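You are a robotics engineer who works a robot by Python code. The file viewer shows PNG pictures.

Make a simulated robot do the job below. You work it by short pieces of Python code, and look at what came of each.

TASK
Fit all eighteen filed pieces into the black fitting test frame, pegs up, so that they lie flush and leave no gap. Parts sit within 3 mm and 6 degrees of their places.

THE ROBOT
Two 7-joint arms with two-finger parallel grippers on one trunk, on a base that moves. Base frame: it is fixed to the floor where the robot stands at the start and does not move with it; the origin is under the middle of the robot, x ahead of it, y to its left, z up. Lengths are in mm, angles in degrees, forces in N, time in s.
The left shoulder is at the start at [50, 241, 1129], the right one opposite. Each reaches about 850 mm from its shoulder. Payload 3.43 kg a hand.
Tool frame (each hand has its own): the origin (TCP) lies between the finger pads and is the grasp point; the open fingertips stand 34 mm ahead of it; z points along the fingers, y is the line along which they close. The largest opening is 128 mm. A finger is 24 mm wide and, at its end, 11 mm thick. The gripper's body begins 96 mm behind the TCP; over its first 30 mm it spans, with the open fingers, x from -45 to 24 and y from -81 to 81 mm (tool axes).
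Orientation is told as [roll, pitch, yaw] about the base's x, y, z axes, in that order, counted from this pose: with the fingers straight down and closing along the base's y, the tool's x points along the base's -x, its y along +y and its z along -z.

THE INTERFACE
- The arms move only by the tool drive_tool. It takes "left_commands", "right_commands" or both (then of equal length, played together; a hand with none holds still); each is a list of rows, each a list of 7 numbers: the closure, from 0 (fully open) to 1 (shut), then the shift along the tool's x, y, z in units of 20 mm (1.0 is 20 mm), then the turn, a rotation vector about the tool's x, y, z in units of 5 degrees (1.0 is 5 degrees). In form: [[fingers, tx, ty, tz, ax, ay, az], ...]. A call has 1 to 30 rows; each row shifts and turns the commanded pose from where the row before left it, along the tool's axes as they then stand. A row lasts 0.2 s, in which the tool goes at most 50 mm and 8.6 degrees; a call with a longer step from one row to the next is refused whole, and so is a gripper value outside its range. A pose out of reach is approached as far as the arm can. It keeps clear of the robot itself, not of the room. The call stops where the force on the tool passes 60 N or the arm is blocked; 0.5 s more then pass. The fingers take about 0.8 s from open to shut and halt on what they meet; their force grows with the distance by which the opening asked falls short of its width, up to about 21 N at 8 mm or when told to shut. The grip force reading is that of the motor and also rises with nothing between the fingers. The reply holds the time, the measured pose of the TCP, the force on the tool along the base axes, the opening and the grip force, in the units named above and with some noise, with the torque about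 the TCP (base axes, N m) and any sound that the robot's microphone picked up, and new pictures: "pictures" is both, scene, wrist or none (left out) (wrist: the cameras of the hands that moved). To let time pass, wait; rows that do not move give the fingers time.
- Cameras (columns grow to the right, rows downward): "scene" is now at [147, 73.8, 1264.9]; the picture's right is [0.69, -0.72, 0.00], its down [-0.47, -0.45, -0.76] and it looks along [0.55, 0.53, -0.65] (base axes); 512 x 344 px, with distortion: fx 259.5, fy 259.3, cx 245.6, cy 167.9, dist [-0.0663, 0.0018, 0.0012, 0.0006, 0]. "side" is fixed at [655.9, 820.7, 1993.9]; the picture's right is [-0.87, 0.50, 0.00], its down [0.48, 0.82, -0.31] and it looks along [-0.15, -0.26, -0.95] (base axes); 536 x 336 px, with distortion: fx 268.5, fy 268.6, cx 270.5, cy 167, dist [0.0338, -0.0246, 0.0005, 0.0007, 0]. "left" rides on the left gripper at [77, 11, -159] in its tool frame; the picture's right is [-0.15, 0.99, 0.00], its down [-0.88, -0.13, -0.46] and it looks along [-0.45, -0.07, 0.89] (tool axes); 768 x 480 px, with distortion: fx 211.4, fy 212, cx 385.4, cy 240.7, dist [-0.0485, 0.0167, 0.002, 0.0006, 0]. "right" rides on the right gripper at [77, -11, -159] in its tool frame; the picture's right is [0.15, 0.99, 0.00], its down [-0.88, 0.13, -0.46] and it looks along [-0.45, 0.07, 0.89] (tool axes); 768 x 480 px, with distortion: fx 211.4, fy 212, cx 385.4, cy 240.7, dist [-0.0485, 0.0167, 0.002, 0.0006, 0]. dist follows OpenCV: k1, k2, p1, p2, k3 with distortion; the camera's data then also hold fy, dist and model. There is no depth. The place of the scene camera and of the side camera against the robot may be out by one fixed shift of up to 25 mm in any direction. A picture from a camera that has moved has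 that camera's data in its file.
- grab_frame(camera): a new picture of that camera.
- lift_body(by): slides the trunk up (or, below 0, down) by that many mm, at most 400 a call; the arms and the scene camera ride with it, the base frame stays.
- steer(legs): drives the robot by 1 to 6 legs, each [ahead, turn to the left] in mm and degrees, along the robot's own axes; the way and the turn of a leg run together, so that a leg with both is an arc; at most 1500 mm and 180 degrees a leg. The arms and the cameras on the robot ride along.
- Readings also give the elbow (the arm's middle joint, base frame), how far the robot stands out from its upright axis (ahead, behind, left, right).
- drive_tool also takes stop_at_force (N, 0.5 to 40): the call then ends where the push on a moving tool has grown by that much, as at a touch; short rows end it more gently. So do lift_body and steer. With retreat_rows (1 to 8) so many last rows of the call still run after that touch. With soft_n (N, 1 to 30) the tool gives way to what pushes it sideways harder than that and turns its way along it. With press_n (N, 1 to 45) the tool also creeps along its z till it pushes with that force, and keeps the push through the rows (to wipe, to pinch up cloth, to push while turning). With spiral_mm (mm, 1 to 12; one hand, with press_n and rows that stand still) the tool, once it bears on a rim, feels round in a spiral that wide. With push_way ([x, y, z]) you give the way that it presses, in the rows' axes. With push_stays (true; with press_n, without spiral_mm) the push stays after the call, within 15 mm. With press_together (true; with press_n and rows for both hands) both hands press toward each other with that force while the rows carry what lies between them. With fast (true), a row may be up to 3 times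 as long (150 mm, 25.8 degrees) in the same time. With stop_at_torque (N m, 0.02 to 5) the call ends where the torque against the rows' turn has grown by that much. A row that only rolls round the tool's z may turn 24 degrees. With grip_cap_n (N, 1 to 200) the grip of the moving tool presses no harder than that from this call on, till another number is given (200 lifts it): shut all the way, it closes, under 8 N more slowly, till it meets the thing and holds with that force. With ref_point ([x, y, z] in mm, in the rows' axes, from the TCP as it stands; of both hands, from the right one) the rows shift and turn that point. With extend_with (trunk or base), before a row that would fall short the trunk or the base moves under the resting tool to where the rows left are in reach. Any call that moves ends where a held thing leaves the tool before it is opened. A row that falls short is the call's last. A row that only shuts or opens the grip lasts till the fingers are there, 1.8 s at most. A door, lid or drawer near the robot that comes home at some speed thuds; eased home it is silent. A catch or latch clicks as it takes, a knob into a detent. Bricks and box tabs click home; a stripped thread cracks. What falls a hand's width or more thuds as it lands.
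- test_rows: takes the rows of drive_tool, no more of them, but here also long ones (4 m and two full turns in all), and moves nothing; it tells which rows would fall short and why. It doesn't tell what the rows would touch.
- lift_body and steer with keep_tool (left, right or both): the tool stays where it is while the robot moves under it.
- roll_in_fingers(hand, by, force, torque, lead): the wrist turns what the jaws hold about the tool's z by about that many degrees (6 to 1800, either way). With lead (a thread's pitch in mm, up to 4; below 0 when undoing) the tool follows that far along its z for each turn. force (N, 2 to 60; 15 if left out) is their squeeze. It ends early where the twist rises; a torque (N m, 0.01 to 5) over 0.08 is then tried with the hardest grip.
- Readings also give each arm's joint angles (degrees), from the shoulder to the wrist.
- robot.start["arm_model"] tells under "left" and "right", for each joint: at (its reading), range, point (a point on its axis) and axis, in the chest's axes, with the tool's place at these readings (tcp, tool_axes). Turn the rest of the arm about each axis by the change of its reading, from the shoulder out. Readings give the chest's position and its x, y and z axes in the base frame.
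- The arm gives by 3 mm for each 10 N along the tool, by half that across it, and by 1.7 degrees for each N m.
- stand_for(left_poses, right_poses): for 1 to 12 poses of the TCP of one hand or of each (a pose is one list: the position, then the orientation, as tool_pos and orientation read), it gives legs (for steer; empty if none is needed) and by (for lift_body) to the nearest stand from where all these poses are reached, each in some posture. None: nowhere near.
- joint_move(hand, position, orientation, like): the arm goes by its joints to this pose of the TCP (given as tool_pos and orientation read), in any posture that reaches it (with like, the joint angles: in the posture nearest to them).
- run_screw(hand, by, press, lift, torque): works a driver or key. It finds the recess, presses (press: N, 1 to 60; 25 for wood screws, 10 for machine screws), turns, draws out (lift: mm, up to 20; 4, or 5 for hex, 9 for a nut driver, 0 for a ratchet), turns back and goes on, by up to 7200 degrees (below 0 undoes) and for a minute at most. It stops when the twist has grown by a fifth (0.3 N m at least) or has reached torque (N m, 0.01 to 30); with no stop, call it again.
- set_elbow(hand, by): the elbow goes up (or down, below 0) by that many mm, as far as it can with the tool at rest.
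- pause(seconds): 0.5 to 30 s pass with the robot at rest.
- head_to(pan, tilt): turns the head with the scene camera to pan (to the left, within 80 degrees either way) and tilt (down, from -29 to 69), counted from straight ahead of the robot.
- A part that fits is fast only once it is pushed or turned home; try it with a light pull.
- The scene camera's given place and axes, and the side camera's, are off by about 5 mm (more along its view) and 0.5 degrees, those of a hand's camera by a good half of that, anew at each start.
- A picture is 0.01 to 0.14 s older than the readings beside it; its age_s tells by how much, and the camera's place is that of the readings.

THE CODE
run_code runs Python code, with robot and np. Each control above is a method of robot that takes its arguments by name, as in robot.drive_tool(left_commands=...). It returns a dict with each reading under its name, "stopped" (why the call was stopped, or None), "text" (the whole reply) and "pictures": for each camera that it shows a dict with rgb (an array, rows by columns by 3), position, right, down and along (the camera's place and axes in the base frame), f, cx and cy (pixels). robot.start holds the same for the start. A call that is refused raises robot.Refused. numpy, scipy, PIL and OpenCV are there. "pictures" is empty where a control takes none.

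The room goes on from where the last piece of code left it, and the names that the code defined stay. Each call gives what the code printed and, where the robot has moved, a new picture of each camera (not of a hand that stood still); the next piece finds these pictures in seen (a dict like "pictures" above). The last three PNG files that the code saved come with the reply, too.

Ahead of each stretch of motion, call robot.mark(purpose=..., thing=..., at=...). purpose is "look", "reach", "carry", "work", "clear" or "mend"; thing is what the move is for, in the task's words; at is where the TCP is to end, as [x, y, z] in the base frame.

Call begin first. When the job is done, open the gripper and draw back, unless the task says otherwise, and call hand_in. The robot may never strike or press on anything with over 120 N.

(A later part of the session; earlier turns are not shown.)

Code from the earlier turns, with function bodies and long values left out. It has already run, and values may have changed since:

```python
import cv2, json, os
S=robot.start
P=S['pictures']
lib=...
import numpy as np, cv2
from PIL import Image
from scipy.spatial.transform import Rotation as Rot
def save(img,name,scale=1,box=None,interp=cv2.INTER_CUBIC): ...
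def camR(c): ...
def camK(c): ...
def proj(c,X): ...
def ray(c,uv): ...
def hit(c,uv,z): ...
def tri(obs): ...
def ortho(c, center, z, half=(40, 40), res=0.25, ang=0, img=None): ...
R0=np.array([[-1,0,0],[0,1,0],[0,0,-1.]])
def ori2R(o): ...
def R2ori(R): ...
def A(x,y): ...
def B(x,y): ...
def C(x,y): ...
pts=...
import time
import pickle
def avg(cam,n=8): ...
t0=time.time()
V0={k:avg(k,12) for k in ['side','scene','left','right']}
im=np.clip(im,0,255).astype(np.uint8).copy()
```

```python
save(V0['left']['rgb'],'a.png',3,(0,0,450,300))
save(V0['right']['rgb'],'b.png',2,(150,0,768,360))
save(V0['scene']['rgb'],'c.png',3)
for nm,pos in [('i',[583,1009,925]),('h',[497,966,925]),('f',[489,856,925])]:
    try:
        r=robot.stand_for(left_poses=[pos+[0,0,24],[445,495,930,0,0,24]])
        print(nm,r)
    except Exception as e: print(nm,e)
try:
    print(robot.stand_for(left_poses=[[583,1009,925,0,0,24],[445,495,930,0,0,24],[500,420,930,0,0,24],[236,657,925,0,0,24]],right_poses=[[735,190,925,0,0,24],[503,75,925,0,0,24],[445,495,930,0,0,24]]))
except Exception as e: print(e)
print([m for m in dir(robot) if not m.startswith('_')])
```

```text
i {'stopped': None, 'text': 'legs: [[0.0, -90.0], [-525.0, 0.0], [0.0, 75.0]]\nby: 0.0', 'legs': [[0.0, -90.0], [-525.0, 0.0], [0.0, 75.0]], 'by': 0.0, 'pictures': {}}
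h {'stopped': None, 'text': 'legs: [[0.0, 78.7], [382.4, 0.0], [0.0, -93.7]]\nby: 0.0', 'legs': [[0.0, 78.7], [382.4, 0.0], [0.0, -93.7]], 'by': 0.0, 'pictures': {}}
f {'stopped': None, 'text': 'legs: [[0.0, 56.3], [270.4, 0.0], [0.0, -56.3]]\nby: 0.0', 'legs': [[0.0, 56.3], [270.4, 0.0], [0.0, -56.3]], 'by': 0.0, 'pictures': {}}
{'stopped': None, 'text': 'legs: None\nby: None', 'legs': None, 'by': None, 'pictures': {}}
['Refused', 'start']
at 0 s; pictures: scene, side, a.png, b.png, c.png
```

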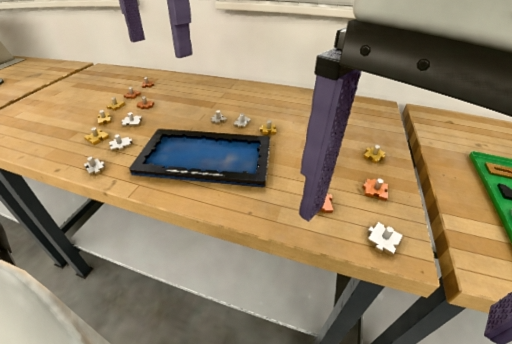

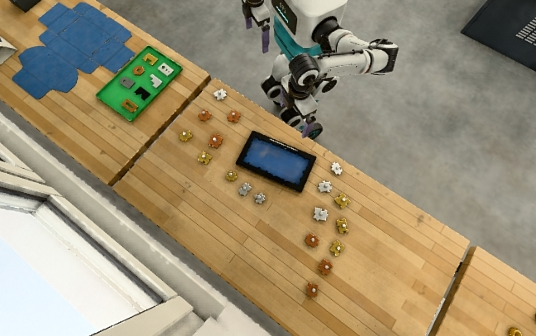

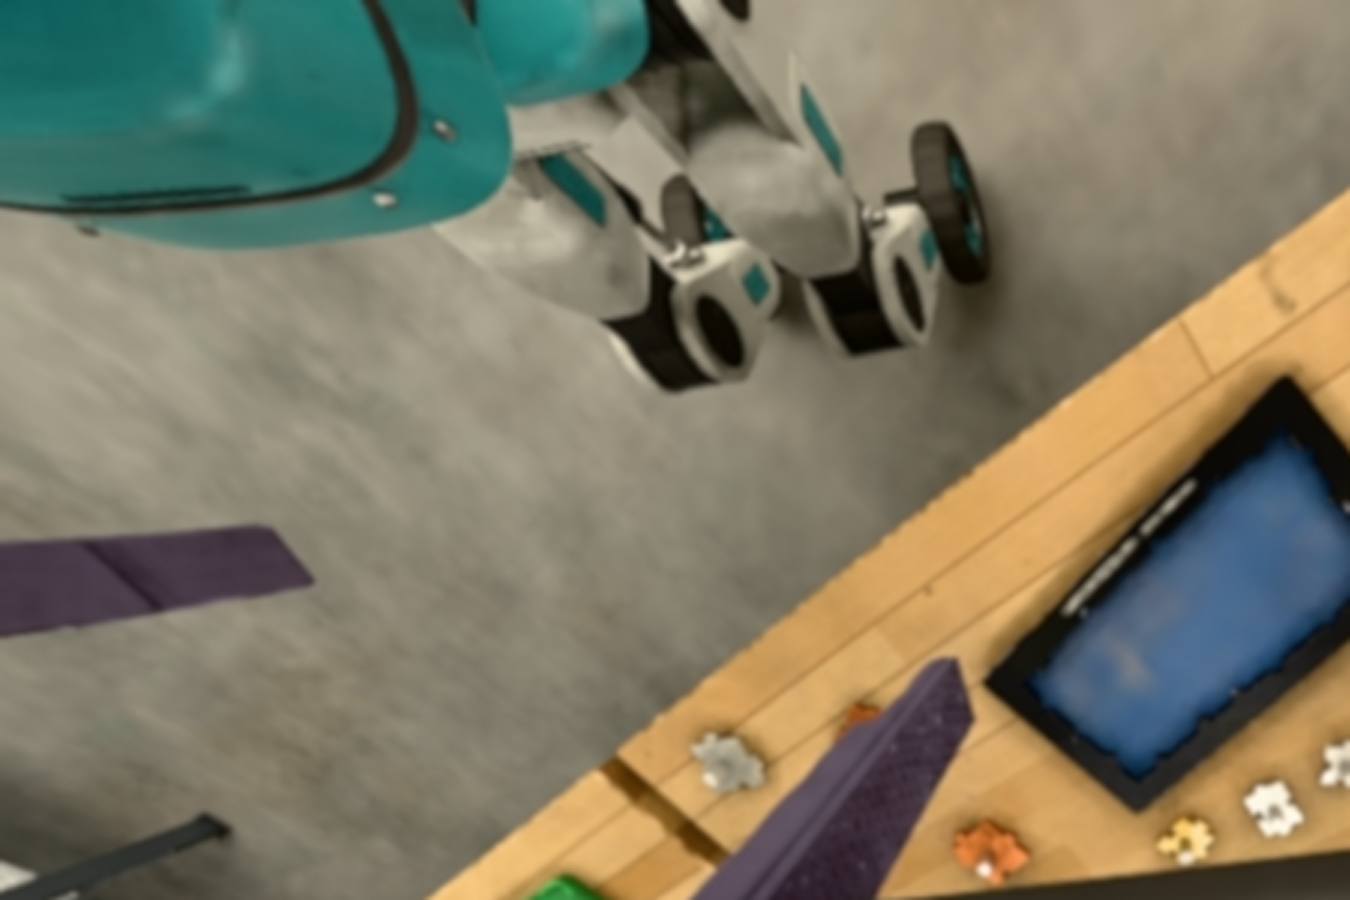

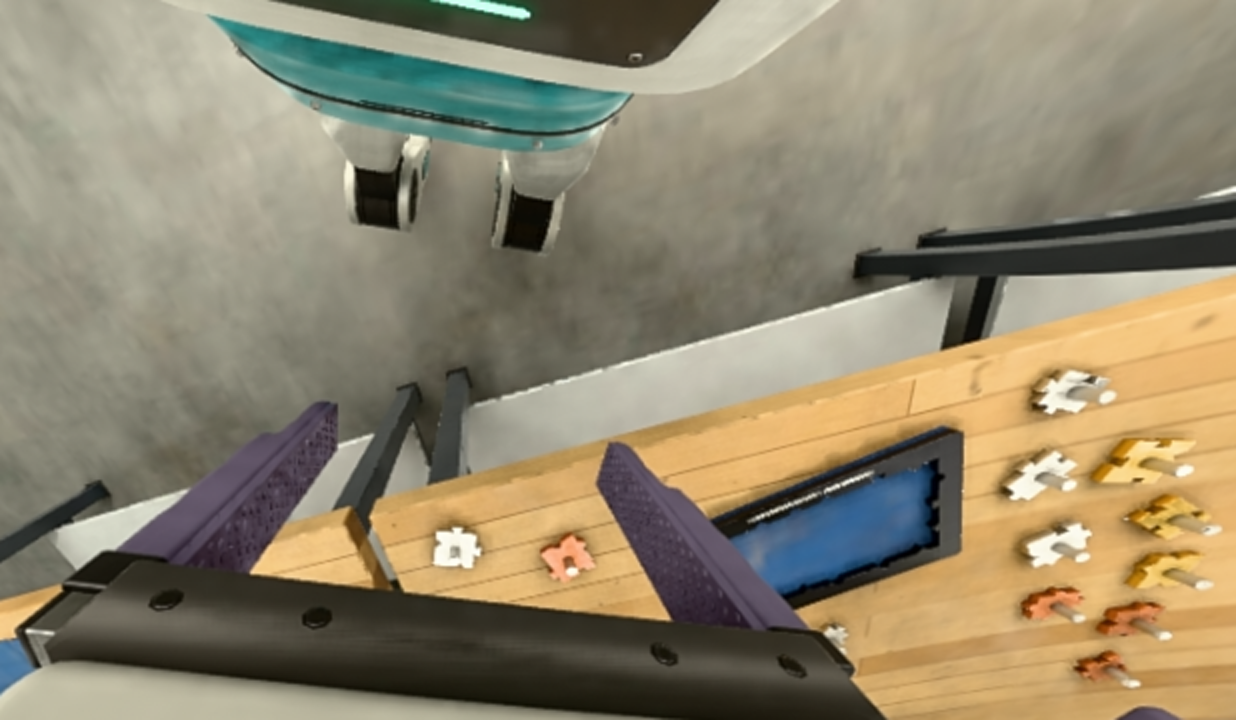

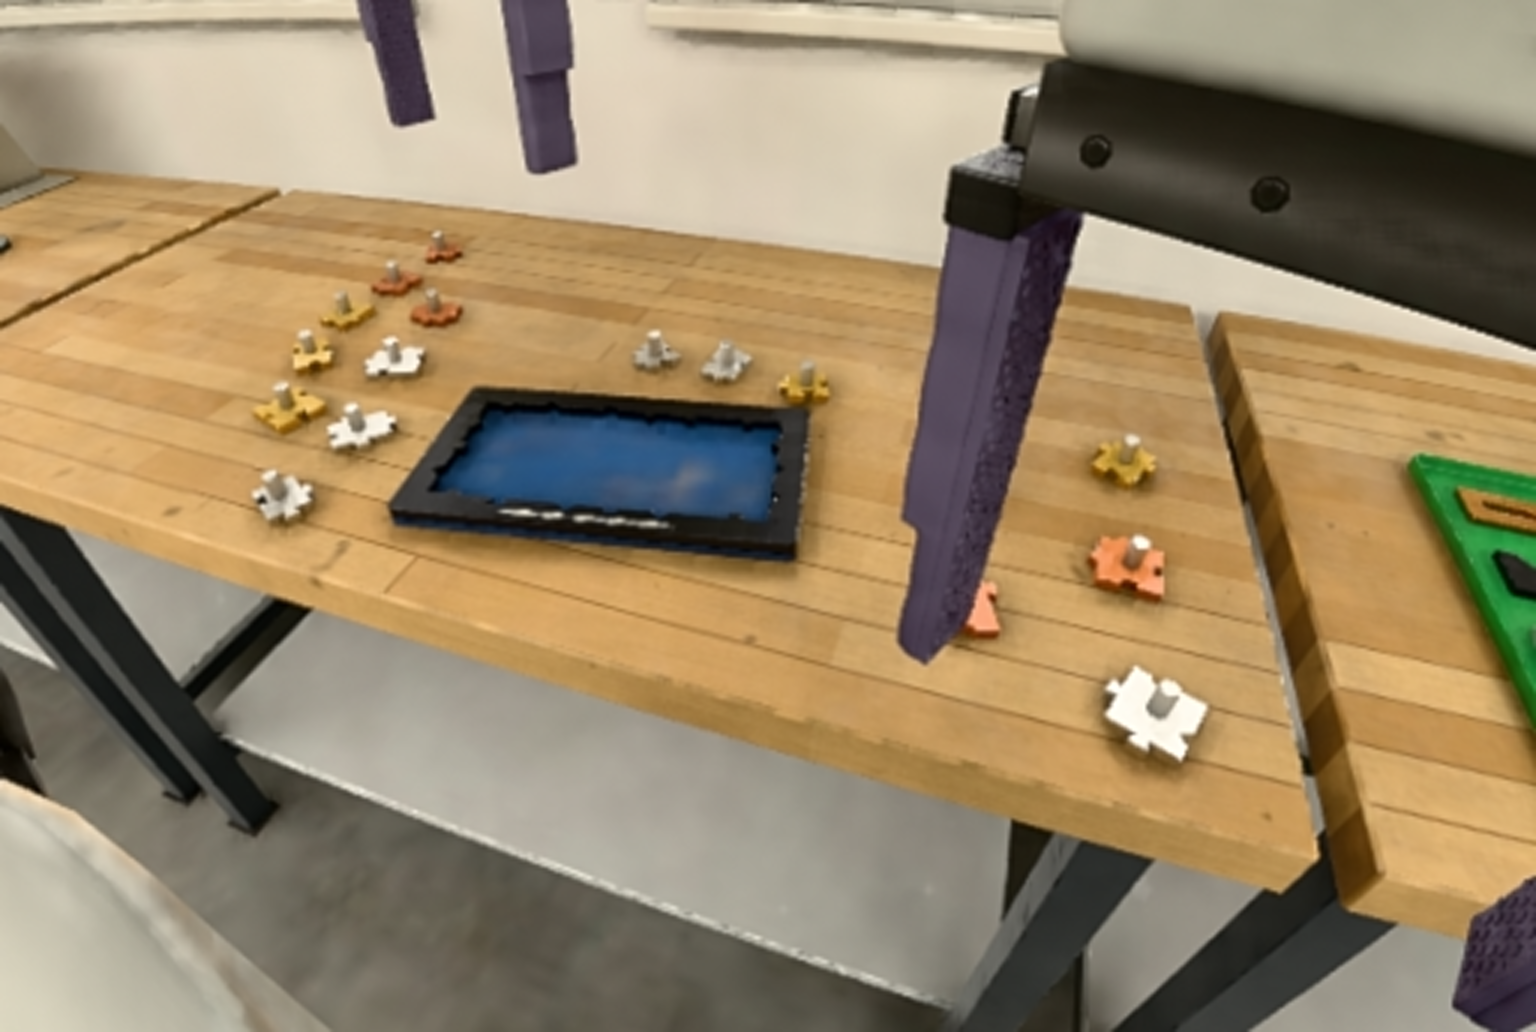

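```python
L,Rr,Sc,Sd=V0['left'],V0['right'],V0['scene'],V0['side']
n_=np.array([np.cos(np.radians(24.2)),np.sin(np.radians(24.2)),0]); t_=np.array([-n_[1],n_[0],0])
print('knee L',tri([(L,np.array([880,350])/3),(Rr,np.array([150+522/2,250/2]))]))
print('knee R',tri([(L,np.array([700,385])/3),(Rr,np.array([150+378/2,228/2]))]))
print('wheel L',hit(L,np.array([968,282])/3,100),hit(L,np.array([935,125])/3,100))
print('belly',tri([(L,np.array([385,200])/3),(Rr,np.array([150+540/2,145/2]))]))
# shelf front edge: intersect planes
def plane(c,u1,u2):
    n=np.cross(ray(c,np.array(u1,float)),ray(c,np.array(u2,float))); n/=np.linalg.norm(n); return n,n@c['position']
for z in [100,150,200,250,300,350]:
    a=hit(Sc,np.array([[230,738],[600,870],[940,1000]])/3,z); b=hit(Rr,np.array([[150+475/2,403/2],[150+700/2,343/2],[150+930/2,280/2]]),z)
    print(z,(a@n_).round(),(b@n_).round())
print('leg feet',[ (X@n_,X@t_) for X in [hit(Sc,np.array([255,830])/3,0),hit(Rr,np.array([150+858/2,265/2]),0),hit(Rr,np.array([150+458/2,372/2]),0)]])
for z in [876,880]:
    e=hit(Sc,np.array([[10,480],[600,672],[1310,855]])/3,z); print(e@n_)
    e=hit(L,np.array([[1340,195],[900,527],[620,752]])/3,z); print(e@n_)
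```

```text
knee L (array([182.11286511, 133.95468913, 417.52703854]), [array([-0. , -0.2]), array([-0.1,  0.2])])
knee R (array([ 180.82679626, -136.59807077,  390.70152464]), [array([0.1, 0.6]), array([ 0.1, -0.6])])
wheel L [ 71.38443825 195.38677112 100.        ] [-134.94165391  200.02021048  100.        ]
belly (array([137.66563889,  81.25306345, 926.46450845]), [array([-0.1, -0.2]), array([-0.1,  0.2])])
100 [563. 588. 579.] [571. 572. 566.]
150 [546. 570. 561.] [556. 557. 552.]
200 [529. 552. 543.] [542. 543. 537.]
250 [512. 534. 526.] [527. 528. 523.]
300 [495. 515. 508.] [513. 513. 509.]
350 [478. 497. 490.] [498. 499. 494.]
leg feet [(np.float64(471.5141062038128), np.float64(1000.3318701314959)), (np.float64(499.62104040375743), np.float64(1000.609335769835)), (np.float64(492.1363956104409), np.float64(-166.95337488763448))]
[417.95212573 416.97200525 430.2372736 ]
[431.46753787 435.3831579  440.34506365]
[415.34355645 414.37351691 427.50234641]
[431.76756518 435.65026009 440.57044285]
at 0 s; pictures: none, as the robot has not moved
```

```python
side_px={'a':(1062,588),'b':(995,697),'c':(1102,776),'d':(967,860),'e':(1103,933),'f':(917,1017),'g':(1071,1069),'h':(1000,1181),'i':(923,1321),
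'j':(597,762),'k':(509,708),'l':(424,623),'m':(262,516),'n':(327,414),'o':(146,381),'p':(441,262),'q':(261,255),'r':(358,143)}
PEG={k:hit(Sd,A(*v),903)[:2] for k,v in side_px.items()}
for k,v in PEG.items(): print(k,v.round(),round(v@n_[:2]),round(v@t_[:2]))
FC=np.array([445,495.]); fa=np.radians(35.5); fu=np.array([np.cos(fa),np.sin(fa)]); fv=np.array([-fu[1],fu[0]])
cells=[FC+fu*a+fv*b for a in (-44,44) for b in (-110,110)]
def torobot(p,n,t,hd):
    o=n*n_[:2]+t*t_[:2]; h=np.radians(hd); d=p-o
    return np.array([d[0]*np.cos(h)+d[1]*np.sin(h),-d[0]*np.sin(h)+d[1]*np.cos(h)])
for st in [(235,380,9),(225,400,4),(240,350,24),(200,330,20)]:
    print(st)
    print(' L',{k:(tuple(torobot(PEG[k],*st).round().astype(int).tolist()),int(np.linalg.norm(torobot(PEG[k],*st)-[50,241]))) for k in 'abcdefghijkl'})
    print(' R',{k:(tuple(torobot(PEG[k],*st).round().astype(int).tolist()),int(np.linalg.norm(torobot(PEG[k],*st)-[50,-241]))) for k in 'jklmnopqr'})
    print(' cells',[(torobot(c,*st).round().tolist(),int(np.linalg.norm(torobot(c,*st)-[50,241])),int(np.linalg.norm(torobot(c,*st)-[50,-241]))) for c in cells])
def rows_to(pos,ori,tpos,tori,n=1,g=0.):
    R=ori2R(ori); R1=ori2R(tori); rv=Rot.from_matrix(R.T@R1).as_rotvec(); rows=[]
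    d=(np.array(tpos,float)-pos)/n
    for i in range(n):
        rows.append([g]+list(R.T@d/20)+list(np.degrees(rv)/n/5)); R=R@Rot.from_rotvec(rv/n).as_matrix()
    return rows
for tp in [[240,150,925],[260,150,925],[650,241,925],[640,241,925],[330,-200,925]]:
    r=robot.test_rows(left_commands=rows_to(S['left_tool_pos'],S['left_orientation'],tp,[0,0,0],10)); print(tp,r['text'])
```

```text
a [239. 660.] 489 504
b [324. 703.] 584 508
c [291. 785.] 588 597
d [403. 787.] 690 553
e [351. 872.] 678 652
f [487. 856.] 795 581
g [418. 933.] 764 679
h [496. 966.] 848 678
i [ 582. 1010.] 944 682
j [586. 605.] 782 312
k [620. 541.] 787 239
l [643. 457.] 774 153
m [707. 328.] 779 9
n [631. 279.] 690 -4
o [735. 189.] 748 -129
p [500. 210.] 542 -14
q [616. 137.] 618 -128
r [508.  86.] 499 -130
(235, 380, 9)
 L {'a': ((212, 186), 171), 'b': ((303, 215), 254), 'c': ((284, 302), 241), 'd': ((394, 286), 346), 'e': ((356, 378), 335), 'f': ((488, 341), 449), 'g': ((432, 427), 425), 'h': ((514, 448), 507), 'i': ((605, 478), 603), 'j': ((546, 77), 522), 'k': ((570, 9), 569), 'l': ((579, -77), 617)}
 R {'j': ((546, 77), 589), 'k': ((570, 9), 577), 'l': ((579, -77), 554), 'm': ((622, -215), 572), 'n': ((540, -251), 489), 'o': ((628, -357), 589), 'p': ((400, -299), 354), 'q': ((503, -390), 476), 'r': ((388, -423), 384)}
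 cells [([400.0, -127.0], 507, 367), ([301.0, 70.0], 304, 399), ([478.0, -88.0], 539, 454), ([380.0, 109.0], 355, 481)]
(225, 400, 4)
 L {'a': ((211, 189), 169), 'b': ((299, 225), 249), 'c': ((272, 310), 232), 'd': ((384, 304), 339), 'e': ((338, 392), 325), 'f': ((472, 367), 440), 'g': ((409, 448), 414), 'h': ((489, 476), 497), 'i': ((578, 513), 593), 'j': ((553, 109), 520), 'k': ((583, 44), 568), 'l': ((600, -42), 618)}
 R {'j': ((553, 109), 613), 'k': ((583, 44), 604), 'l': ((600, -42), 585), 'm': ((655, -176), 608), 'n': ((576, -219), 526), 'o': ((673, -316), 627), 'p': ((441, -279), 392), 'q': ((551, -360), 514), 'r': ((440, -403), 422)}
 cells [([425.0, -107.0], 511, 398), ([310.0, 80.0], 305, 413), ([500.0, -61.0], 542, 484), ([385.0, 126.0], 354, 497)]
(240, 350, 24)
 L {'a': ((248, 155), 215), 'b': ((343, 160), 304), 'c': ((347, 248), 296), 'd': ((449, 205), 400), 'e': ((437, 303), 391), 'f': ((554, 233), 504), 'g': ((523, 331), 481), 'h': ((607, 330), 564), 'i': ((703, 335), 659), 'j': ((542, -36), 565), 'k': ((548, -109), 608), 'l': ((534, -195), 651)}
 R {'j': ((542, -36), 533), 'k': ((548, -109), 515), 'l': ((534, -195), 486), 'm': ((540, -339), 499), 'n': ((451, -352), 416), 'o': ((509, -477), 516), 'p': ((304, -363), 281), 'q': ((380, -476), 405), 'r': ((261, -479), 317)}
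 cells [([348.0, -196.0], 529, 301), ([304.0, 19.0], 337, 363), ([434.0, -179.0], 568, 389), ([390.0, 37.0], 396, 439)]
(200, 330, 20)
 L {'a': ((275, 195), 229), 'b': ((369, 206), 321), 'c': ((367, 295), 321), 'd': ((472, 258), 422), 'e': ((453, 356), 418), 'f': ((575, 294), 527), 'g': ((537, 390), 508), 'h': ((621, 395), 591), 'i': ((717, 406), 686), 'j': ((582, 24), 574), 'k': ((593, -47), 614), 'l': ((585, -134), 653)}
 R {'j': ((582, 24), 594), 'k': ((593, -47), 576), 'l': ((585, -134), 545), 'm': ((601, -278), 552), 'n': ((513, -297), 466), 'o': ((580, -417), 558), 'p': ((367, -318), 325), 'q': ((450, -426), 440), 'r': ((332, -437), 343)}
 cells [([399.0, -149.0], 523, 361), ([340.0, 63.0], 340, 420), ([484.0, -125.0], 567, 449), ([425.0, 87.0], 405, 498)]
[240, 150, 925] left hand would fall short: row 9, 10 (row 9: joint 4 at its end (1 is at the shoulder); short by 23.0 mm and 0.0 degrees; the last pose is in reach with the trunk moved by -150.0 mm; with extend_with the robot looks for a place from which the rows are in reach)
[260, 150, 925] left hand would fall short: row 10 (row 10: the arm would meet the other arm; short by 21.0 mm and 0.0 degrees; the last pose is in reach with the trunk moved by 100.0 mm; with extend_with the robot looks for a place from which the rows are in reach)
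[650, 241, 925] left hand would fall short: row 8, 9, 10 (row 8: joint 1, 2 at its end (1 is at the shoulder); short by 17.0 mm and 0.0 degrees; another posture of the arm reaches the last pose; with extend_with the robot looks for a place from which the rows are in reach)
[640, 241, 925] left hand would fall short: row 8, 9, 10 (row 8: joint 1, 2 at its end (1 is at the shoulder); short by 6.0 mm and 0.0 degrees; another posture of the arm reaches the last pose; with extend_with the robot looks for a place from which the rows are in reach)
[330, -200, 925] left hand would fall short: row 5, 6, 7, 8, 9, 10 (row 5: the arm would meet the other arm; short by 12.0 mm and 0.0 degrees; no clear posture reaches the last pose from here; it does with the tool turned by [-21.0, 21.0, 0.0] degrees about the base axes; with extend_with the robot looks for a place from which the rows are in reach)
at 0 s; pictures: scene, side
```

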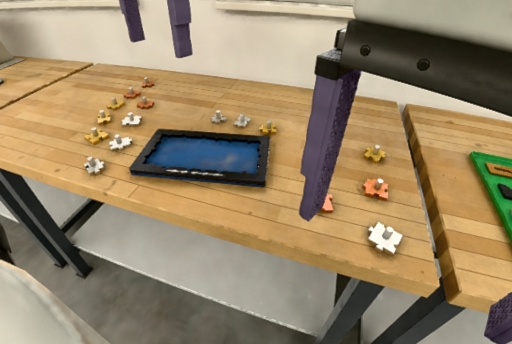

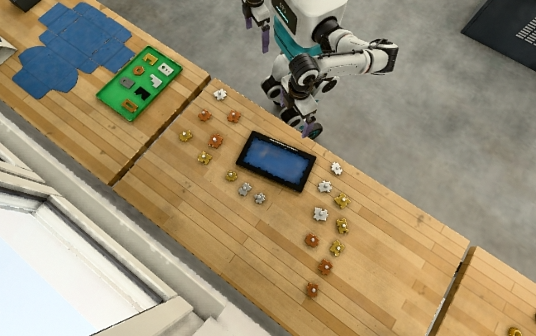

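```python
lib2 = r'''
from scipy.optimize import least_squares
AM=robot.start['arm_model']
def rodr(a,th):
    K=np.array([[0,-a[2],a[1]],[a[2],0,-a[0]],[-a[1],a[0],0]]); return np.eye(3)+np.sin(th)*K+(1-np.cos(th))*K@K
_AX={h:np.array(AM[h]['axis'])/np.linalg.norm(AM[h]['axis'],axis=1,keepdims=True) for h in AM}
_PT={h:np.array(AM[h]['point']) for h in AM}
def fk(h,q,full=False):
    m=AM[h]; R=np.eye(3); p=np.zeros(3); pts=[]; axs=[]
    for i in range(7):
        pts.append(R@_PT[h][i]+p); axs.append(R@_AX[h][i])
        Ri=rodr(_AX[h][i],np.radians(q[i]-m['at'][i])); pi=_PT[h][i]-Ri@_PT[h][i]
        p=R@pi+p; R=R@Ri
    T=R@np.array(m['tcp'])+p; RT=R@np.array(m['tool_axes']).T
    return (T,RT,np.array(pts),np.array(axs)) if full else (T,RT)
def ik(h,p,R,q0,elbz=None,wq=0.01):
    rg=np.array(AM[h]['range'])
    def f(q):
        T,RT,pts,_=fk(h,q,True)
        r=[*(T-p),*(np.degrees(Rot.from_matrix(RT@R.T).as_rotvec())*3),*((q-q0)*wq)]
        if elbz is not None: r.append((pts[3][2]-elbz)*0.02)
        return r
    s=least_squares(f,np.clip(q0,rg[:,0]+1.1,rg[:,1]-1.1),bounds=(rg[:,0]+1,rg[:,1]-1))
    return s.x,np.linalg.norm(s.fun[:6])
def rows_to(pos,ori,tpos,tori,n=1,g=0.):
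    R=ori2R(ori); R1=ori2R(tori); rv=Rot.from_matrix(R.T@R1).as_rotvec(); rows=[]
    d=(np.array(tpos,float)-pos)/n
    for i in range(n):
        rows.append([g]+list(R.T@d/20)+list(np.degrees(rv)/n/5)); R=R@Rot.from_rotvec(rv/n).as_matrix()
    return rows
'''
open('lib2.py','w').write(lib2); exec(lib2)
np.set_printoptions(suppress=True,linewidth=200,precision=3)
st=(230,370,11)
for zc in (1129,1210):
  print('chest z',zc)
  for h,keys,q0 in (('left','abcdefghij',[50,45,-30,80,90,-100,0]),('right','jklmnopqr',[70,40,-70,80,-60,100,-40])):
    for k,p in [(k,PEG[k]) for k in keys]+[('cell',c) for c in cells]:
        pr=torobot(p,*st); 
        q,e=ik(h,np.array([*pr,921-zc]),ori2R([0,0,0]),np.array(q0,float),elbz=(921+236-zc)-40)
        print(h,k,pr.round(),q.round(),round(e,1),fk(h,q,True)[2][3].round())
```

```text
chest z 1129
left a [221. 190.] [  82.   51.  -74.  143.  102. -102.   93.] 30.4 [258. 471. -24.]
left b [313. 215.] [ 82.  59. -74. 136.  93. -99.  76.] 0.0 [223. 498. -19.]
left c [297. 303.] [ 65.  79. -56. 138.  93. -99.  58.] 0.0 [122. 543. -22.]
left d [406. 283.] [ 81.  62. -73. 115.  90. -99.  53.] 0.0 [210. 506. -21.]
left e [372. 376.] [  66.   79.  -57.  118.   90. -100.   38.] 0.0 [126. 542. -23.]
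left f [502. 335.] [  83.   55.  -74.   89.   85. -100.   34.] 0.0 [245. 483. -20.]
left g [449. 423.] [  76.   70.  -67.   96.   86. -100.   24.] 0.0 [171. 526. -22.]
left h [532. 441.] [  82.   56.  -71.   70.   81. -100.   13.] 0.0 [238. 487. -21.]
left i [624. 467.] [ 91.  25. -59.   8.  59. -94. -18.] 3.8 [339. 355.  14.]
left j [551.  69.] [ 86.  13. -77.  67.  82. -99.  53.] 0.0 [356. 293. -18.]
left cell [ 397. -130.] [ 86. -11. -80.  75.  84. -99.  85.] 0.0 [350. 164. -17.]
left cell [306.  70.] [ 86.  27. -80. 127.  92. -98.  99.] 0.0 [334. 366. -16.]
left cell [477. -94.] [ 86.  -8. -78.  62.  80. -99.  69.] 0.0 [353. 177. -17.]
left cell [386. 107.] [ 86.  34. -80. 115.  90. -99.  81.] 0.0 [319. 396. -17.]
right j [551.  69.] [  88.  -14.  -76.   38. -102.   97. -129.] 0.0 [ 347. -149.   -5.]
right k [573.   0.] [  88.   -2.  -78.   46. -100.   97. -132.] 0.0 [ 359. -208.   -7.]
right l [579. -87.] [  88.   12.  -79.   59.  -98.   98. -134.] 0.0 [ 357. -286.   -9.]
right m [ 617. -226.] [  88.   23.  -77.   51.  -99.   98. -153.] 0.0 [ 343. -344.   -8.]
right n [ 533. -259.] [  86.   42.  -79.   83.  -94.   98. -140.] 0.0 [ 293. -435.  -12.]
right o [ 618. -367.] [  88.   33.  -78.   43.  -99.   97. -171.] 0.0 [ 320. -394.   -3.]
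right p [ 392. -302.] [  82.   67.  -75.  118.  -89.   98. -129.] 0.0 [ 188. -519.  -14.]
right q [ 491. -396.] [  84.   62.  -77.   87.  -93.   98. -155.] 0.0 [ 214. -505.  -13.]
right r [ 376. -425.] [  70.   83.  -64.  112.  -90.   97. -152.] 0.0 [ 104. -547.  -10.]
right cell [ 397. -130.] [  86.   37.  -81.  114.  -90.   98. -104.] 0.0 [ 308. -414.  -13.]
right cell [306.  70.] [ 87.   0. -83. 105. -91.  98. -76.] 0.0 [ 360. -223.  -12.]
right cell [477. -94.] [  87.   26.  -81.   92.  -92.   98. -114.] 0.0 [ 338. -357.  -12.]
right cell [386. 107.] [ 87.  -6. -82.  83. -94.  98. -92.] 0.0 [ 356. -190.  -11.]
chest z 1210
left a [221. 190.] [  58.   51.  -73.  143.   78. -103.   88.] 27.1 [ 229.  472. -106.]
left b [313. 215.] [  55.   57.  -64.  135.   74. -100.   72.] 0.0 [205. 492. -98.]
left c [297. 303.] [ 22.  72. -29. 137.  74. -99.  54.] 0.0 [107. 532. -92.]
left d [406. 283.] [ 53.  58. -56. 115.  74. -99.  49.] 0.0 [198. 496. -96.]
left e [372. 376.] [ 27.  70. -27. 117.  75. -99.  35.] 0.0 [116. 530. -92.]
left f [502. 335.] [  60.   51.  -55.   89.   71. -100.   31.] 0.0 [237. 470. -96.]
left g [449. 423.] [ 45.  64. -40.  95.  72. -99.  21.] 0.0 [166. 514. -94.]
left h [532. 441.] [ 59.  51. -47.  70.  66. -99.   9.] 0.0 [235. 472. -94.]
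left i [624. 467.] [ 82.  25. -57.   8.  60. -86. -18.] 4.8 [338. 355. -27.]
left j [551.  69.] [  70.   11.  -66.   66.   64. -100.   49.] 0.0 [343. 282. -96.]
left cell [ 397. -130.] [  70.  -11.  -77.   74.   67. -100.   81.] 0.0 [334. 161. -97.]
left cell [306.  70.] [  69.   28.  -81.  126.   74. -100.   96.] 0.0 [317. 367. -98.]
left cell [477. -94.] [  70.  -10.  -70.   61.   61. -100.   65.] 0.0 [336. 169. -96.]
left cell [386. 107.] [  68.   33.  -75.  114.   74. -100.   78.] 0.0 [303. 392. -97.]
right j [551.  69.] [  74.  -16.  -62.   37. -125.   96. -133.] 0.0 [ 334. -138.  -71.]
right k [573.   0.] [  74.   -5.  -64.   45. -121.   97. -135.] 0.0 [ 348. -197.  -78.]
right l [579. -87.] [  73.   10.  -66.   58. -115.   97. -137.] 0.0 [ 347. -276.  -83.]
right m [ 617. -226.] [  73.   20.  -60.   50. -118.   97. -156.] 0.0 [ 337. -331.  -80.]
right n [ 533. -259.] [  68.   40.  -65.   82. -109.   98. -143.] 0.0 [ 285. -425.  -87.]
right o [ 618. -367.] [  82.   33.  -83.   42.  -97.   87. -171.] 0.6 [ 318. -394.  -35.]
right p [ 392. -302.] [  51.   63.  -54.  117. -105.   98. -132.] 0.0 [ 178. -510.  -88.]
right q [ 491. -396.] [  58.   57.  -53.   87. -107.   97. -157.] 0.0 [ 209. -494.  -86.]
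right r [ 376. -425.] [  19.   73.  -18.  111. -104.   97. -154.] 0.0 [  98. -536.  -84.]
right cell [ 397. -130.] [  68.   36.  -75.  113. -105.   98. -106.] 0.0 [ 294. -410.  -91.]
right cell [306.  70.] [  73.    1.  -85.  104. -106.   98.  -79.] 0.0 [ 347. -225.  -91.]
right cell [477. -94.] [  71.   24.  -74.   91. -107.   98. -117.] 0.0 [ 327. -351.  -89.]
right cell [386. 107.] [  72.   -6.  -81.   82. -109.   98.  -95.] 0.0 [ 343. -189.  -89.]
at 0 s; pictures: none, as the robot has not moved
```

```python
LOG=[]
def show(r,keys=('t','stopped','left_tool_pos','left_orientation','left_wrist_force','left_opening','left_joint angles','right_tool_pos','right_orientation','right_wrist_force','right_opening','right_joint angles','chest position','robot x, y, heading')):
    for k in keys:
        if k in r: print(k,r[k])
robot.mark(purpose='reach',thing='the filed pieces and the fitting test frame',at=[275,955,1274])
r=robot.lift_body(by=80); show(r,('t','stopped','chest position','left_tool_pos','right_tool_pos','stands out','trunk travel left (down, up)'))
r=robot.steer(legs=[[0,110],[198,0],[268,-94]]); print(r['text']); ST=r
```

```text
t 1.5
stopped None
chest position [0.5, -0.0, 1208.1]
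left_tool_pos [376.0, 465.8, 1271.8]
right_tool_pos [299.5, 55.4, 1215.7]
stands out [420.0, 280.0, 551.0, 298.0]
trunk travel left (down, up) [-380.0, 21.0]
t: 11.7
left_tool_pos: [265.8, 967.1, 1274.4]
left_orientation: [0.1, 0.1, 17.6]
left_wrist_force: [-0.2, 0.6, -0.2]
left_ft_torque: [-0.02, 0.0, 0.01]
left_opening: 127.9
left_gripper_force: 0.0
left_joint angles: [-8.0, 127.5, 25.8, 78.9, 125.6, -109.2, 6.5]
left_elbow: [-7.1, 897.9, 1399.1]
right_tool_pos: [319.2, 552.8, 1215.7]
right_orientation: [-0.1, 0.1, 17.6]
right_wrist_force: [-0.1, -0.1, 0.2]
right_ft_torque: [0.01, 0.01, -0.02]
right_opening: 128.1
right_gripper_force: 0.0
right_joint angles: [117.1, 1.3, -71.0, 90.5, -61.4, 107.2, -81.8]
right_elbow: [425.8, 288.4, 1357.2]
trunk travel left (down, up): [-380.0, 21.0]
robot x, y, heading: [49.8, 408.2, 17.7]
stands out: [420.0, 280.0, 550.0, 298.0]
chest position: [50.2, 409.5, 1209.9]
chest axes: [[0.9532, 0.3024, -0.0001], [-0.3024, 0.9532, -0.0002], [0.0, 0.0002, 1.0]]
head pan, tilt: [43.8, 40.3]
cut short: leg 3
at 12 s; pictures: scene, right, left, side
```

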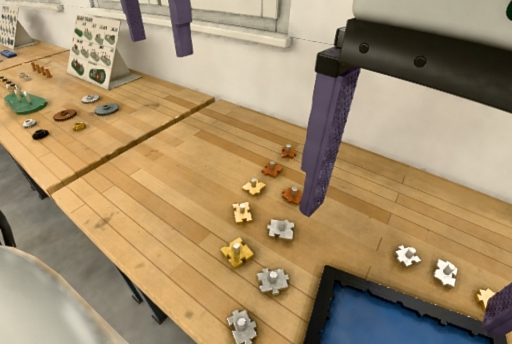

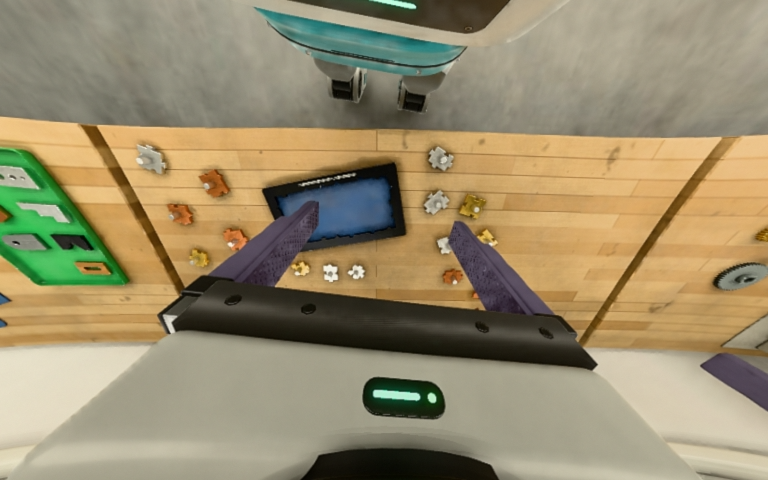

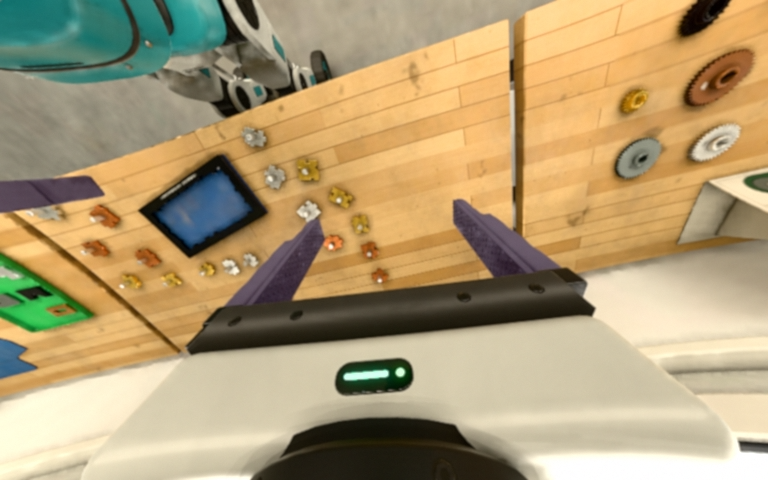

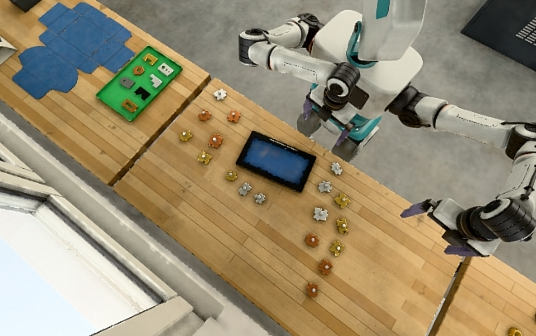

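```python
print(ST['stopped'])
V1={k:avg(k,6) for k in ['scene','left','right']}
pickle.dump(V1,open('V1.pkl','wb'))
for h in ('left','right'):
  for Sx,V in ((S,V0),(ST,V1)):
    R=ori2R(Sx[h+'_orientation']); c=V[h]
    print(h,R.T@(c['position']-Sx[h+'_tool_pos']),camR(c)@R)
lib3=r'''
CAMOFF={'left':np.array([77,11,-159.]),'right':np.array([77,-11,-159.])}
def viewpose(h,cam_xy,yaw,tilt,ztip=918):
    ori=[0,-tilt,yaw]; R=ori2R(ori)
    z=ztip+12*abs(np.sin(np.radians(tilt)))+34*np.cos(np.radians(tilt))
    o=R@CAMOFF[h]
    return np.array([cam_xy[0]-o[0],cam_xy[1]-o[1],z]),ori
def chest(st): return np.array(st['chest position']),np.array(st['chest axes']).T
def ikw(h,pos,ori,q0,st,de=-50):
    c,Rc=chest(st); p=Rc.T@(np.array(pos)-c); R=Rc.T@ori2R(ori)
    w=p-236*R[:,2]
    return ik(h,p,R,np.array(q0,float),elbz=w[2]+de)
'''
open('lib3.py','w').write(lib3); exec(lib3)
e1=np.array([1,1])/2**.5; e2=np.array([-1,1])/2**.5
Lv=[viewpose('left',s*e1+w*e2,y,t) for s,w,y,t in [(1005,315,45,20),(925,312,45,15),(822,318,45,15),(712,308,45,15),(612,295,35,15)]]
Rv=[viewpose('right',xy,y,t) for xy,y,t in [(FC-78*fu+0*fv,28,15),(FC+15*fu+55*fv,28,15),((580,545),18,17),(FC+10*fu-70*fv,18,15),((680,258),3,18),((595,208),-5,15),((478,148),-5,15)]]
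q=[60,50,-50,60,66,-90,30]
for p,o in Lv:
    q,e=ikw('left',p,o,q,ST); print(p.round(),o,q.round(),round(e,1))
q=ST['right_joint angles']
for p,o in Rv:
    q,e=ikw('right',p,o,q,ST); print(p.round(),o,q.round(),round(e,1))
rows=[];p0,o0=np.array(ST['right_tool_pos']),ST['right_orientation']
for p,o in Rv:
    rows+=rows_to(p0,o0,p,o,4); p0,o0=p,o
print(robot.test_rows(right_commands=rows)['text'])
```

```text
None
left [  78.      12.125 -157.321] [[-0.146  0.989 -0.003]
 [-0.88  -0.132 -0.456]
 [-0.452 -0.064  0.89 ]]
left [  77.891   13.567 -158.541] [[-0.147  0.989  0.002]
 [-0.88  -0.13  -0.456]
 [-0.451 -0.069  0.89 ]]
right [  77.018  -10.366 -158.6  ] [[ 0.146  0.989 -0.001]
 [-0.88   0.129 -0.457]
 [-0.452  0.068  0.889]]
right [  76.983  -12.561 -159.844] [[ 0.145  0.989 -0.001]
 [-0.88   0.129 -0.458]
 [-0.453  0.067  0.889]]
[ 585. 1015.  954.] [0, -20, 45] [ 72.  26. -40.  39.  37. -83.  28.] 0.0
[523. 949. 954.] [0, -15, 45] [ 68.  42. -56.  71.  56. -92.  48.] 0.0
[446. 880. 954.] [0, -15, 45] [ 63.  54. -60. 101.  62. -95.  67.] 0.0
[375. 795. 954.] [0, -15, 45] [  62.   57.  -63.  124.   64. -100.   86.] 0.0
[325. 699. 954.] [0, -15, 35] [  67.   50.  -72.  139.   65. -103.  100.] 0.0
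[478. 514. 954.] [0, -15, 28] [  75.   21.  -79.  109. -116.   96. -107.] 0.0
[522. 612. 954.] [0, -15, 28] [  75.    3.  -75.   81. -121.   94. -118.] 0.0
[691. 593. 954.] [0, -17, 18] [  75.   -8.  -52.   37. -142.   86. -145.] 0.0
[600. 490. 954.] [0, -15, 18] [  73.   22.  -71.   89. -120.   94. -120.] 0.0
[802. 275. 954.] [0, -18, 3] [  71.   31.  -53.   53. -128.   85. -152.] 0.0
[711. 209. 954.] [0, -15, -5] [  64.   52.  -56.   84. -118.   91. -133.] 0.0
[594. 149. 954.] [0, -15, -5] [  36.   73.  -33.  114. -114.   91. -126.] 0.0
every row is in reach
at 12 s; pictures: scene, side
```

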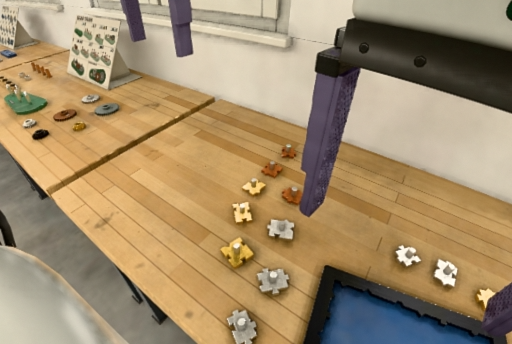

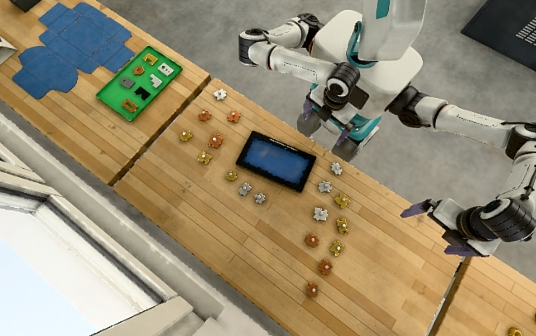

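```python
def crops(views,X,half=14,sc=12):
    out=[]
    for c in views:
        u=proj(c,np.array(X,float)); M=np.array([[sc,0,(half-u[0])*sc],[0,sc,(half-u[1])*sc]])
        im=cv2.warpAffine(c['rgb'],M,(2*half*sc,2*half*sc),flags=cv2.INTER_CUBIC)
        im=np.clip(im,0,255).astype(np.uint8).copy(); cv2.drawMarker(im,(half*sc,half*sc),(0,0,255),0,14,1); out.append(im)
    return np.hstack(out)
vs=[V0['left'],V0['right'],V1['left'],V1['right']]
save(np.vstack([crops(vs,[*PEG[k],903]) for k in 'cfpa']),'a.png')
```

```text
at 12 s; pictures: a.png
```

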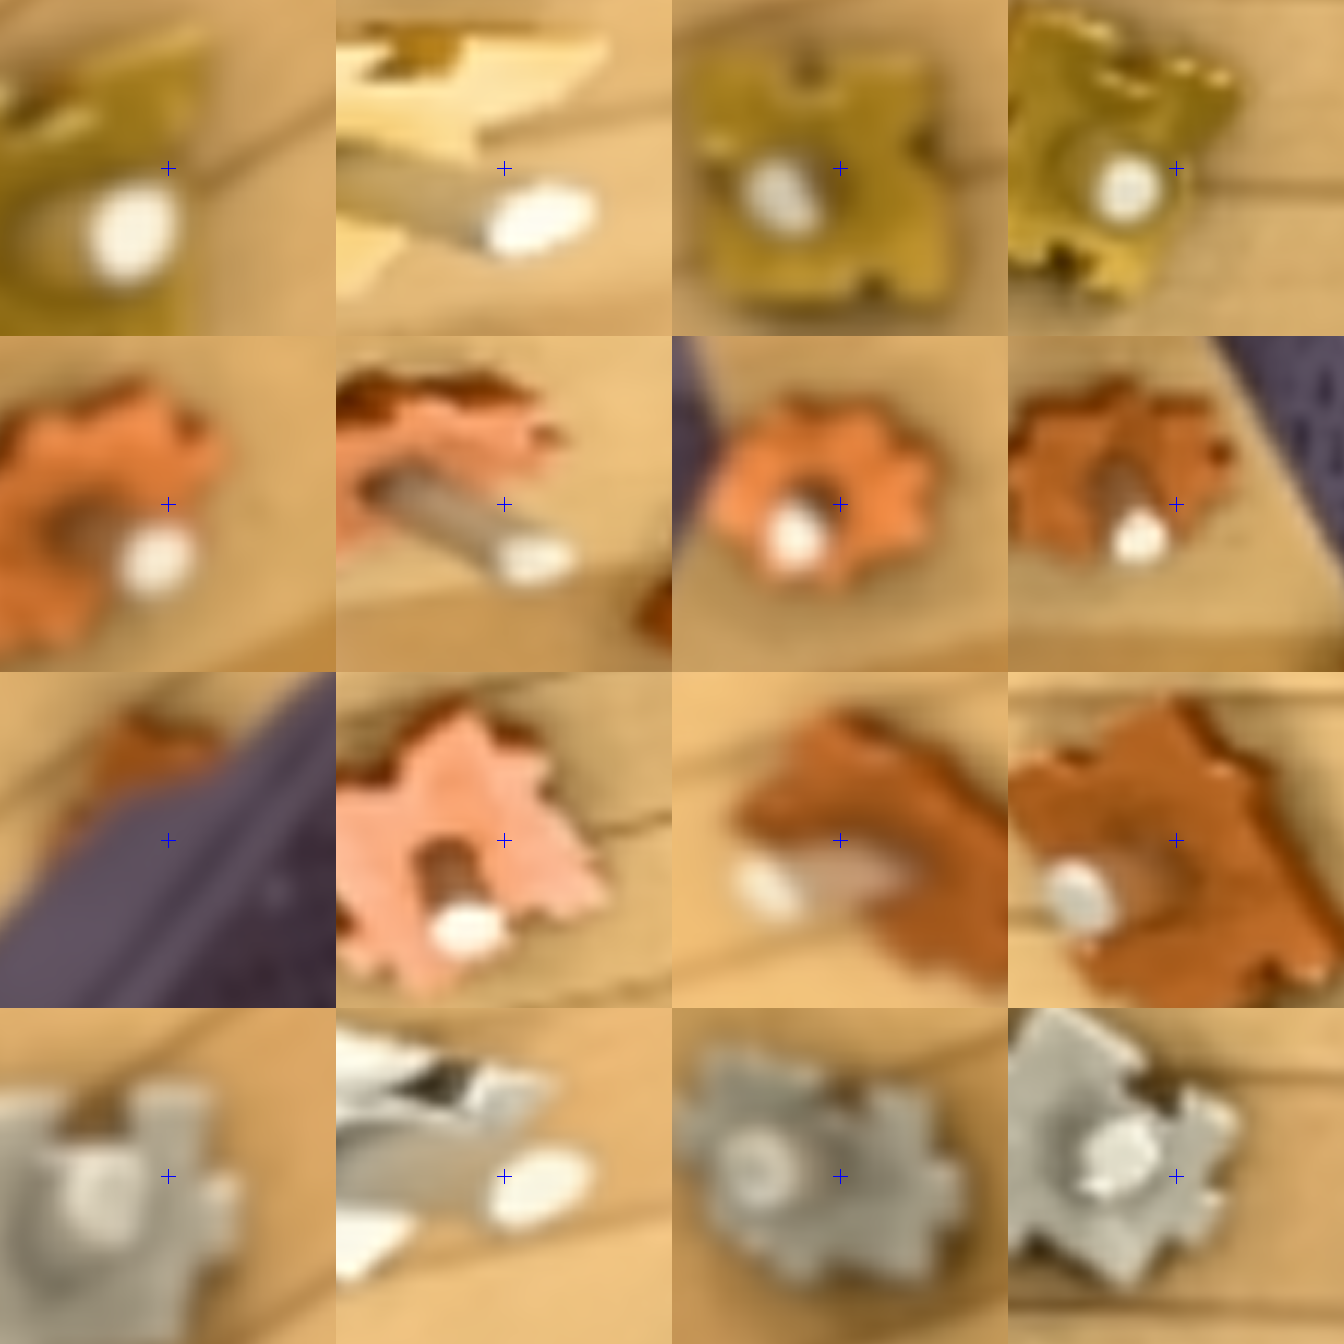

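```python
obs={'c':[(132,233),(541,218),(783,196),(1127,189)],'f':[(156,560),(535,560),(796,538),(1139,537)],'p':[None,(469,930),(767,889),(1080,897)],'a':[(102,1192),(540,1187),(762,1171),(1120,1158)]}
for i,(k,o) in enumerate(obs.items()):
    ob=[]
    for j,(c,xy) in enumerate(zip(vs,o)):
        if xy is None: continue
        u=proj(c,np.array([*PEG[k],903.]))+(np.array(xy)-[336*j+168,336*i+168])/12
        ob.append((c,u))
    X,e=tri(ob); print(k,X,X[:2]-PEG[k],e)
```

```text
c [297.886 775.813 912.663] [ 6.417 -9.51 ] [array([ 0.7, -1.2]), array([-2.9,  0.1]), array([-0.5,  0.4]), array([0.8, 0.2])]
f [492.22  847.528 914.22 ] [ 5.269 -8.681] [array([ 0.3, -0.3]), array([-1.3, -0.1]), array([-0.4,  0.2]), array([0.6, 0.1])]
p [511.503 203.286 914.973] [11.124 -6.629] [array([-0. , -0.7]), array([-0.7,  0.9]), array([ 0.5, -0.3])]
a [240.053 648.554 911.984] [  1.177 -11.642] [array([ 0.8, -0.6]), array([-2.5,  0.1]), array([-0.8,  0.3]), array([ 0.8, -0.1])]
at 12 s; pictures: none, as the robot has not moved
```

```python
PEG={k:hit(Sd,A(*v),903)[:2]+[6,-9] for k,v in side_px.items()}
FC=np.array([451,487.])
Lv=[viewpose('left',s*e1+w*e2,y,t,930) for s,w,y,t in [(1002,305,45,20),(922,302,45,15),(820,308,45,15),(710,298,45,15),(608,286,35,15)]]
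Rv=[viewpose('right',xy,y,t,930) for xy,y,t in [(FC-78*fu+0*fv,28,15),(FC+15*fu+55*fv,28,15),((586,536),18,17),(FC+10*fu-70*fv,18,15),((688,250),3,18),((603,201),-5,15),((488,141),-5,15)]]
robot.mark(purpose='look',thing='outlines of the filed pieces on the left',at=Lv[0][0].round().tolist())
r=robot.joint_move(hand='left',position=Lv[0][0].tolist(),orientation=Lv[0][1],like=[72,26,-40,39,37,-83,28]); ST=r; show(r)
VS={}
def snap(name,cam,n=5):
    c=avg(cam,n); c['cam']=cam; c['tool']=(np.array(ST[cam+'_tool_pos']),np.array(ST[cam+'_orientation']),np.array(ST[cam+'_joint angles']),np.array(ST['chest position']),np.array(ST['chest axes'])) if cam in('left','right') else None
    VS[name]=c; os.makedirs('v',exist_ok=True); pickle.dump(c,open(f'v/{name}.pkl','wb')); return c
c=snap('L1','left')
save(c['rgb'],'a.png',3,(150,0,620,260))
```

```text
t 15.6
stopped None
left_tool_pos [591.7, 1005.7, 965.9]
left_orientation [0.1, -20.0, 45.0]
left_wrist_force [-0.3, 0.2, 0.3]
left_opening 127.9
left_joint angles [74.4, 26.0, -43.5, 38.5, 39.8, -84.0, 29.5]
right_tool_pos [319.3, 552.6, 1215.7]
right_orientation [-0.1, 0.1, 17.6]
right_wrist_force [0.7, 0.7, -0.4]
right_opening 128.1
right_joint angles [117.4, 1.2, -70.8, 89.9, -61.1, 107.6, -82.0]
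chest position [49.1, 410.5, 1205.6]
robot x, y, heading [49.9, 408.2, 17.7]
at 16 s; pictures: scene, left, side, a.png
```

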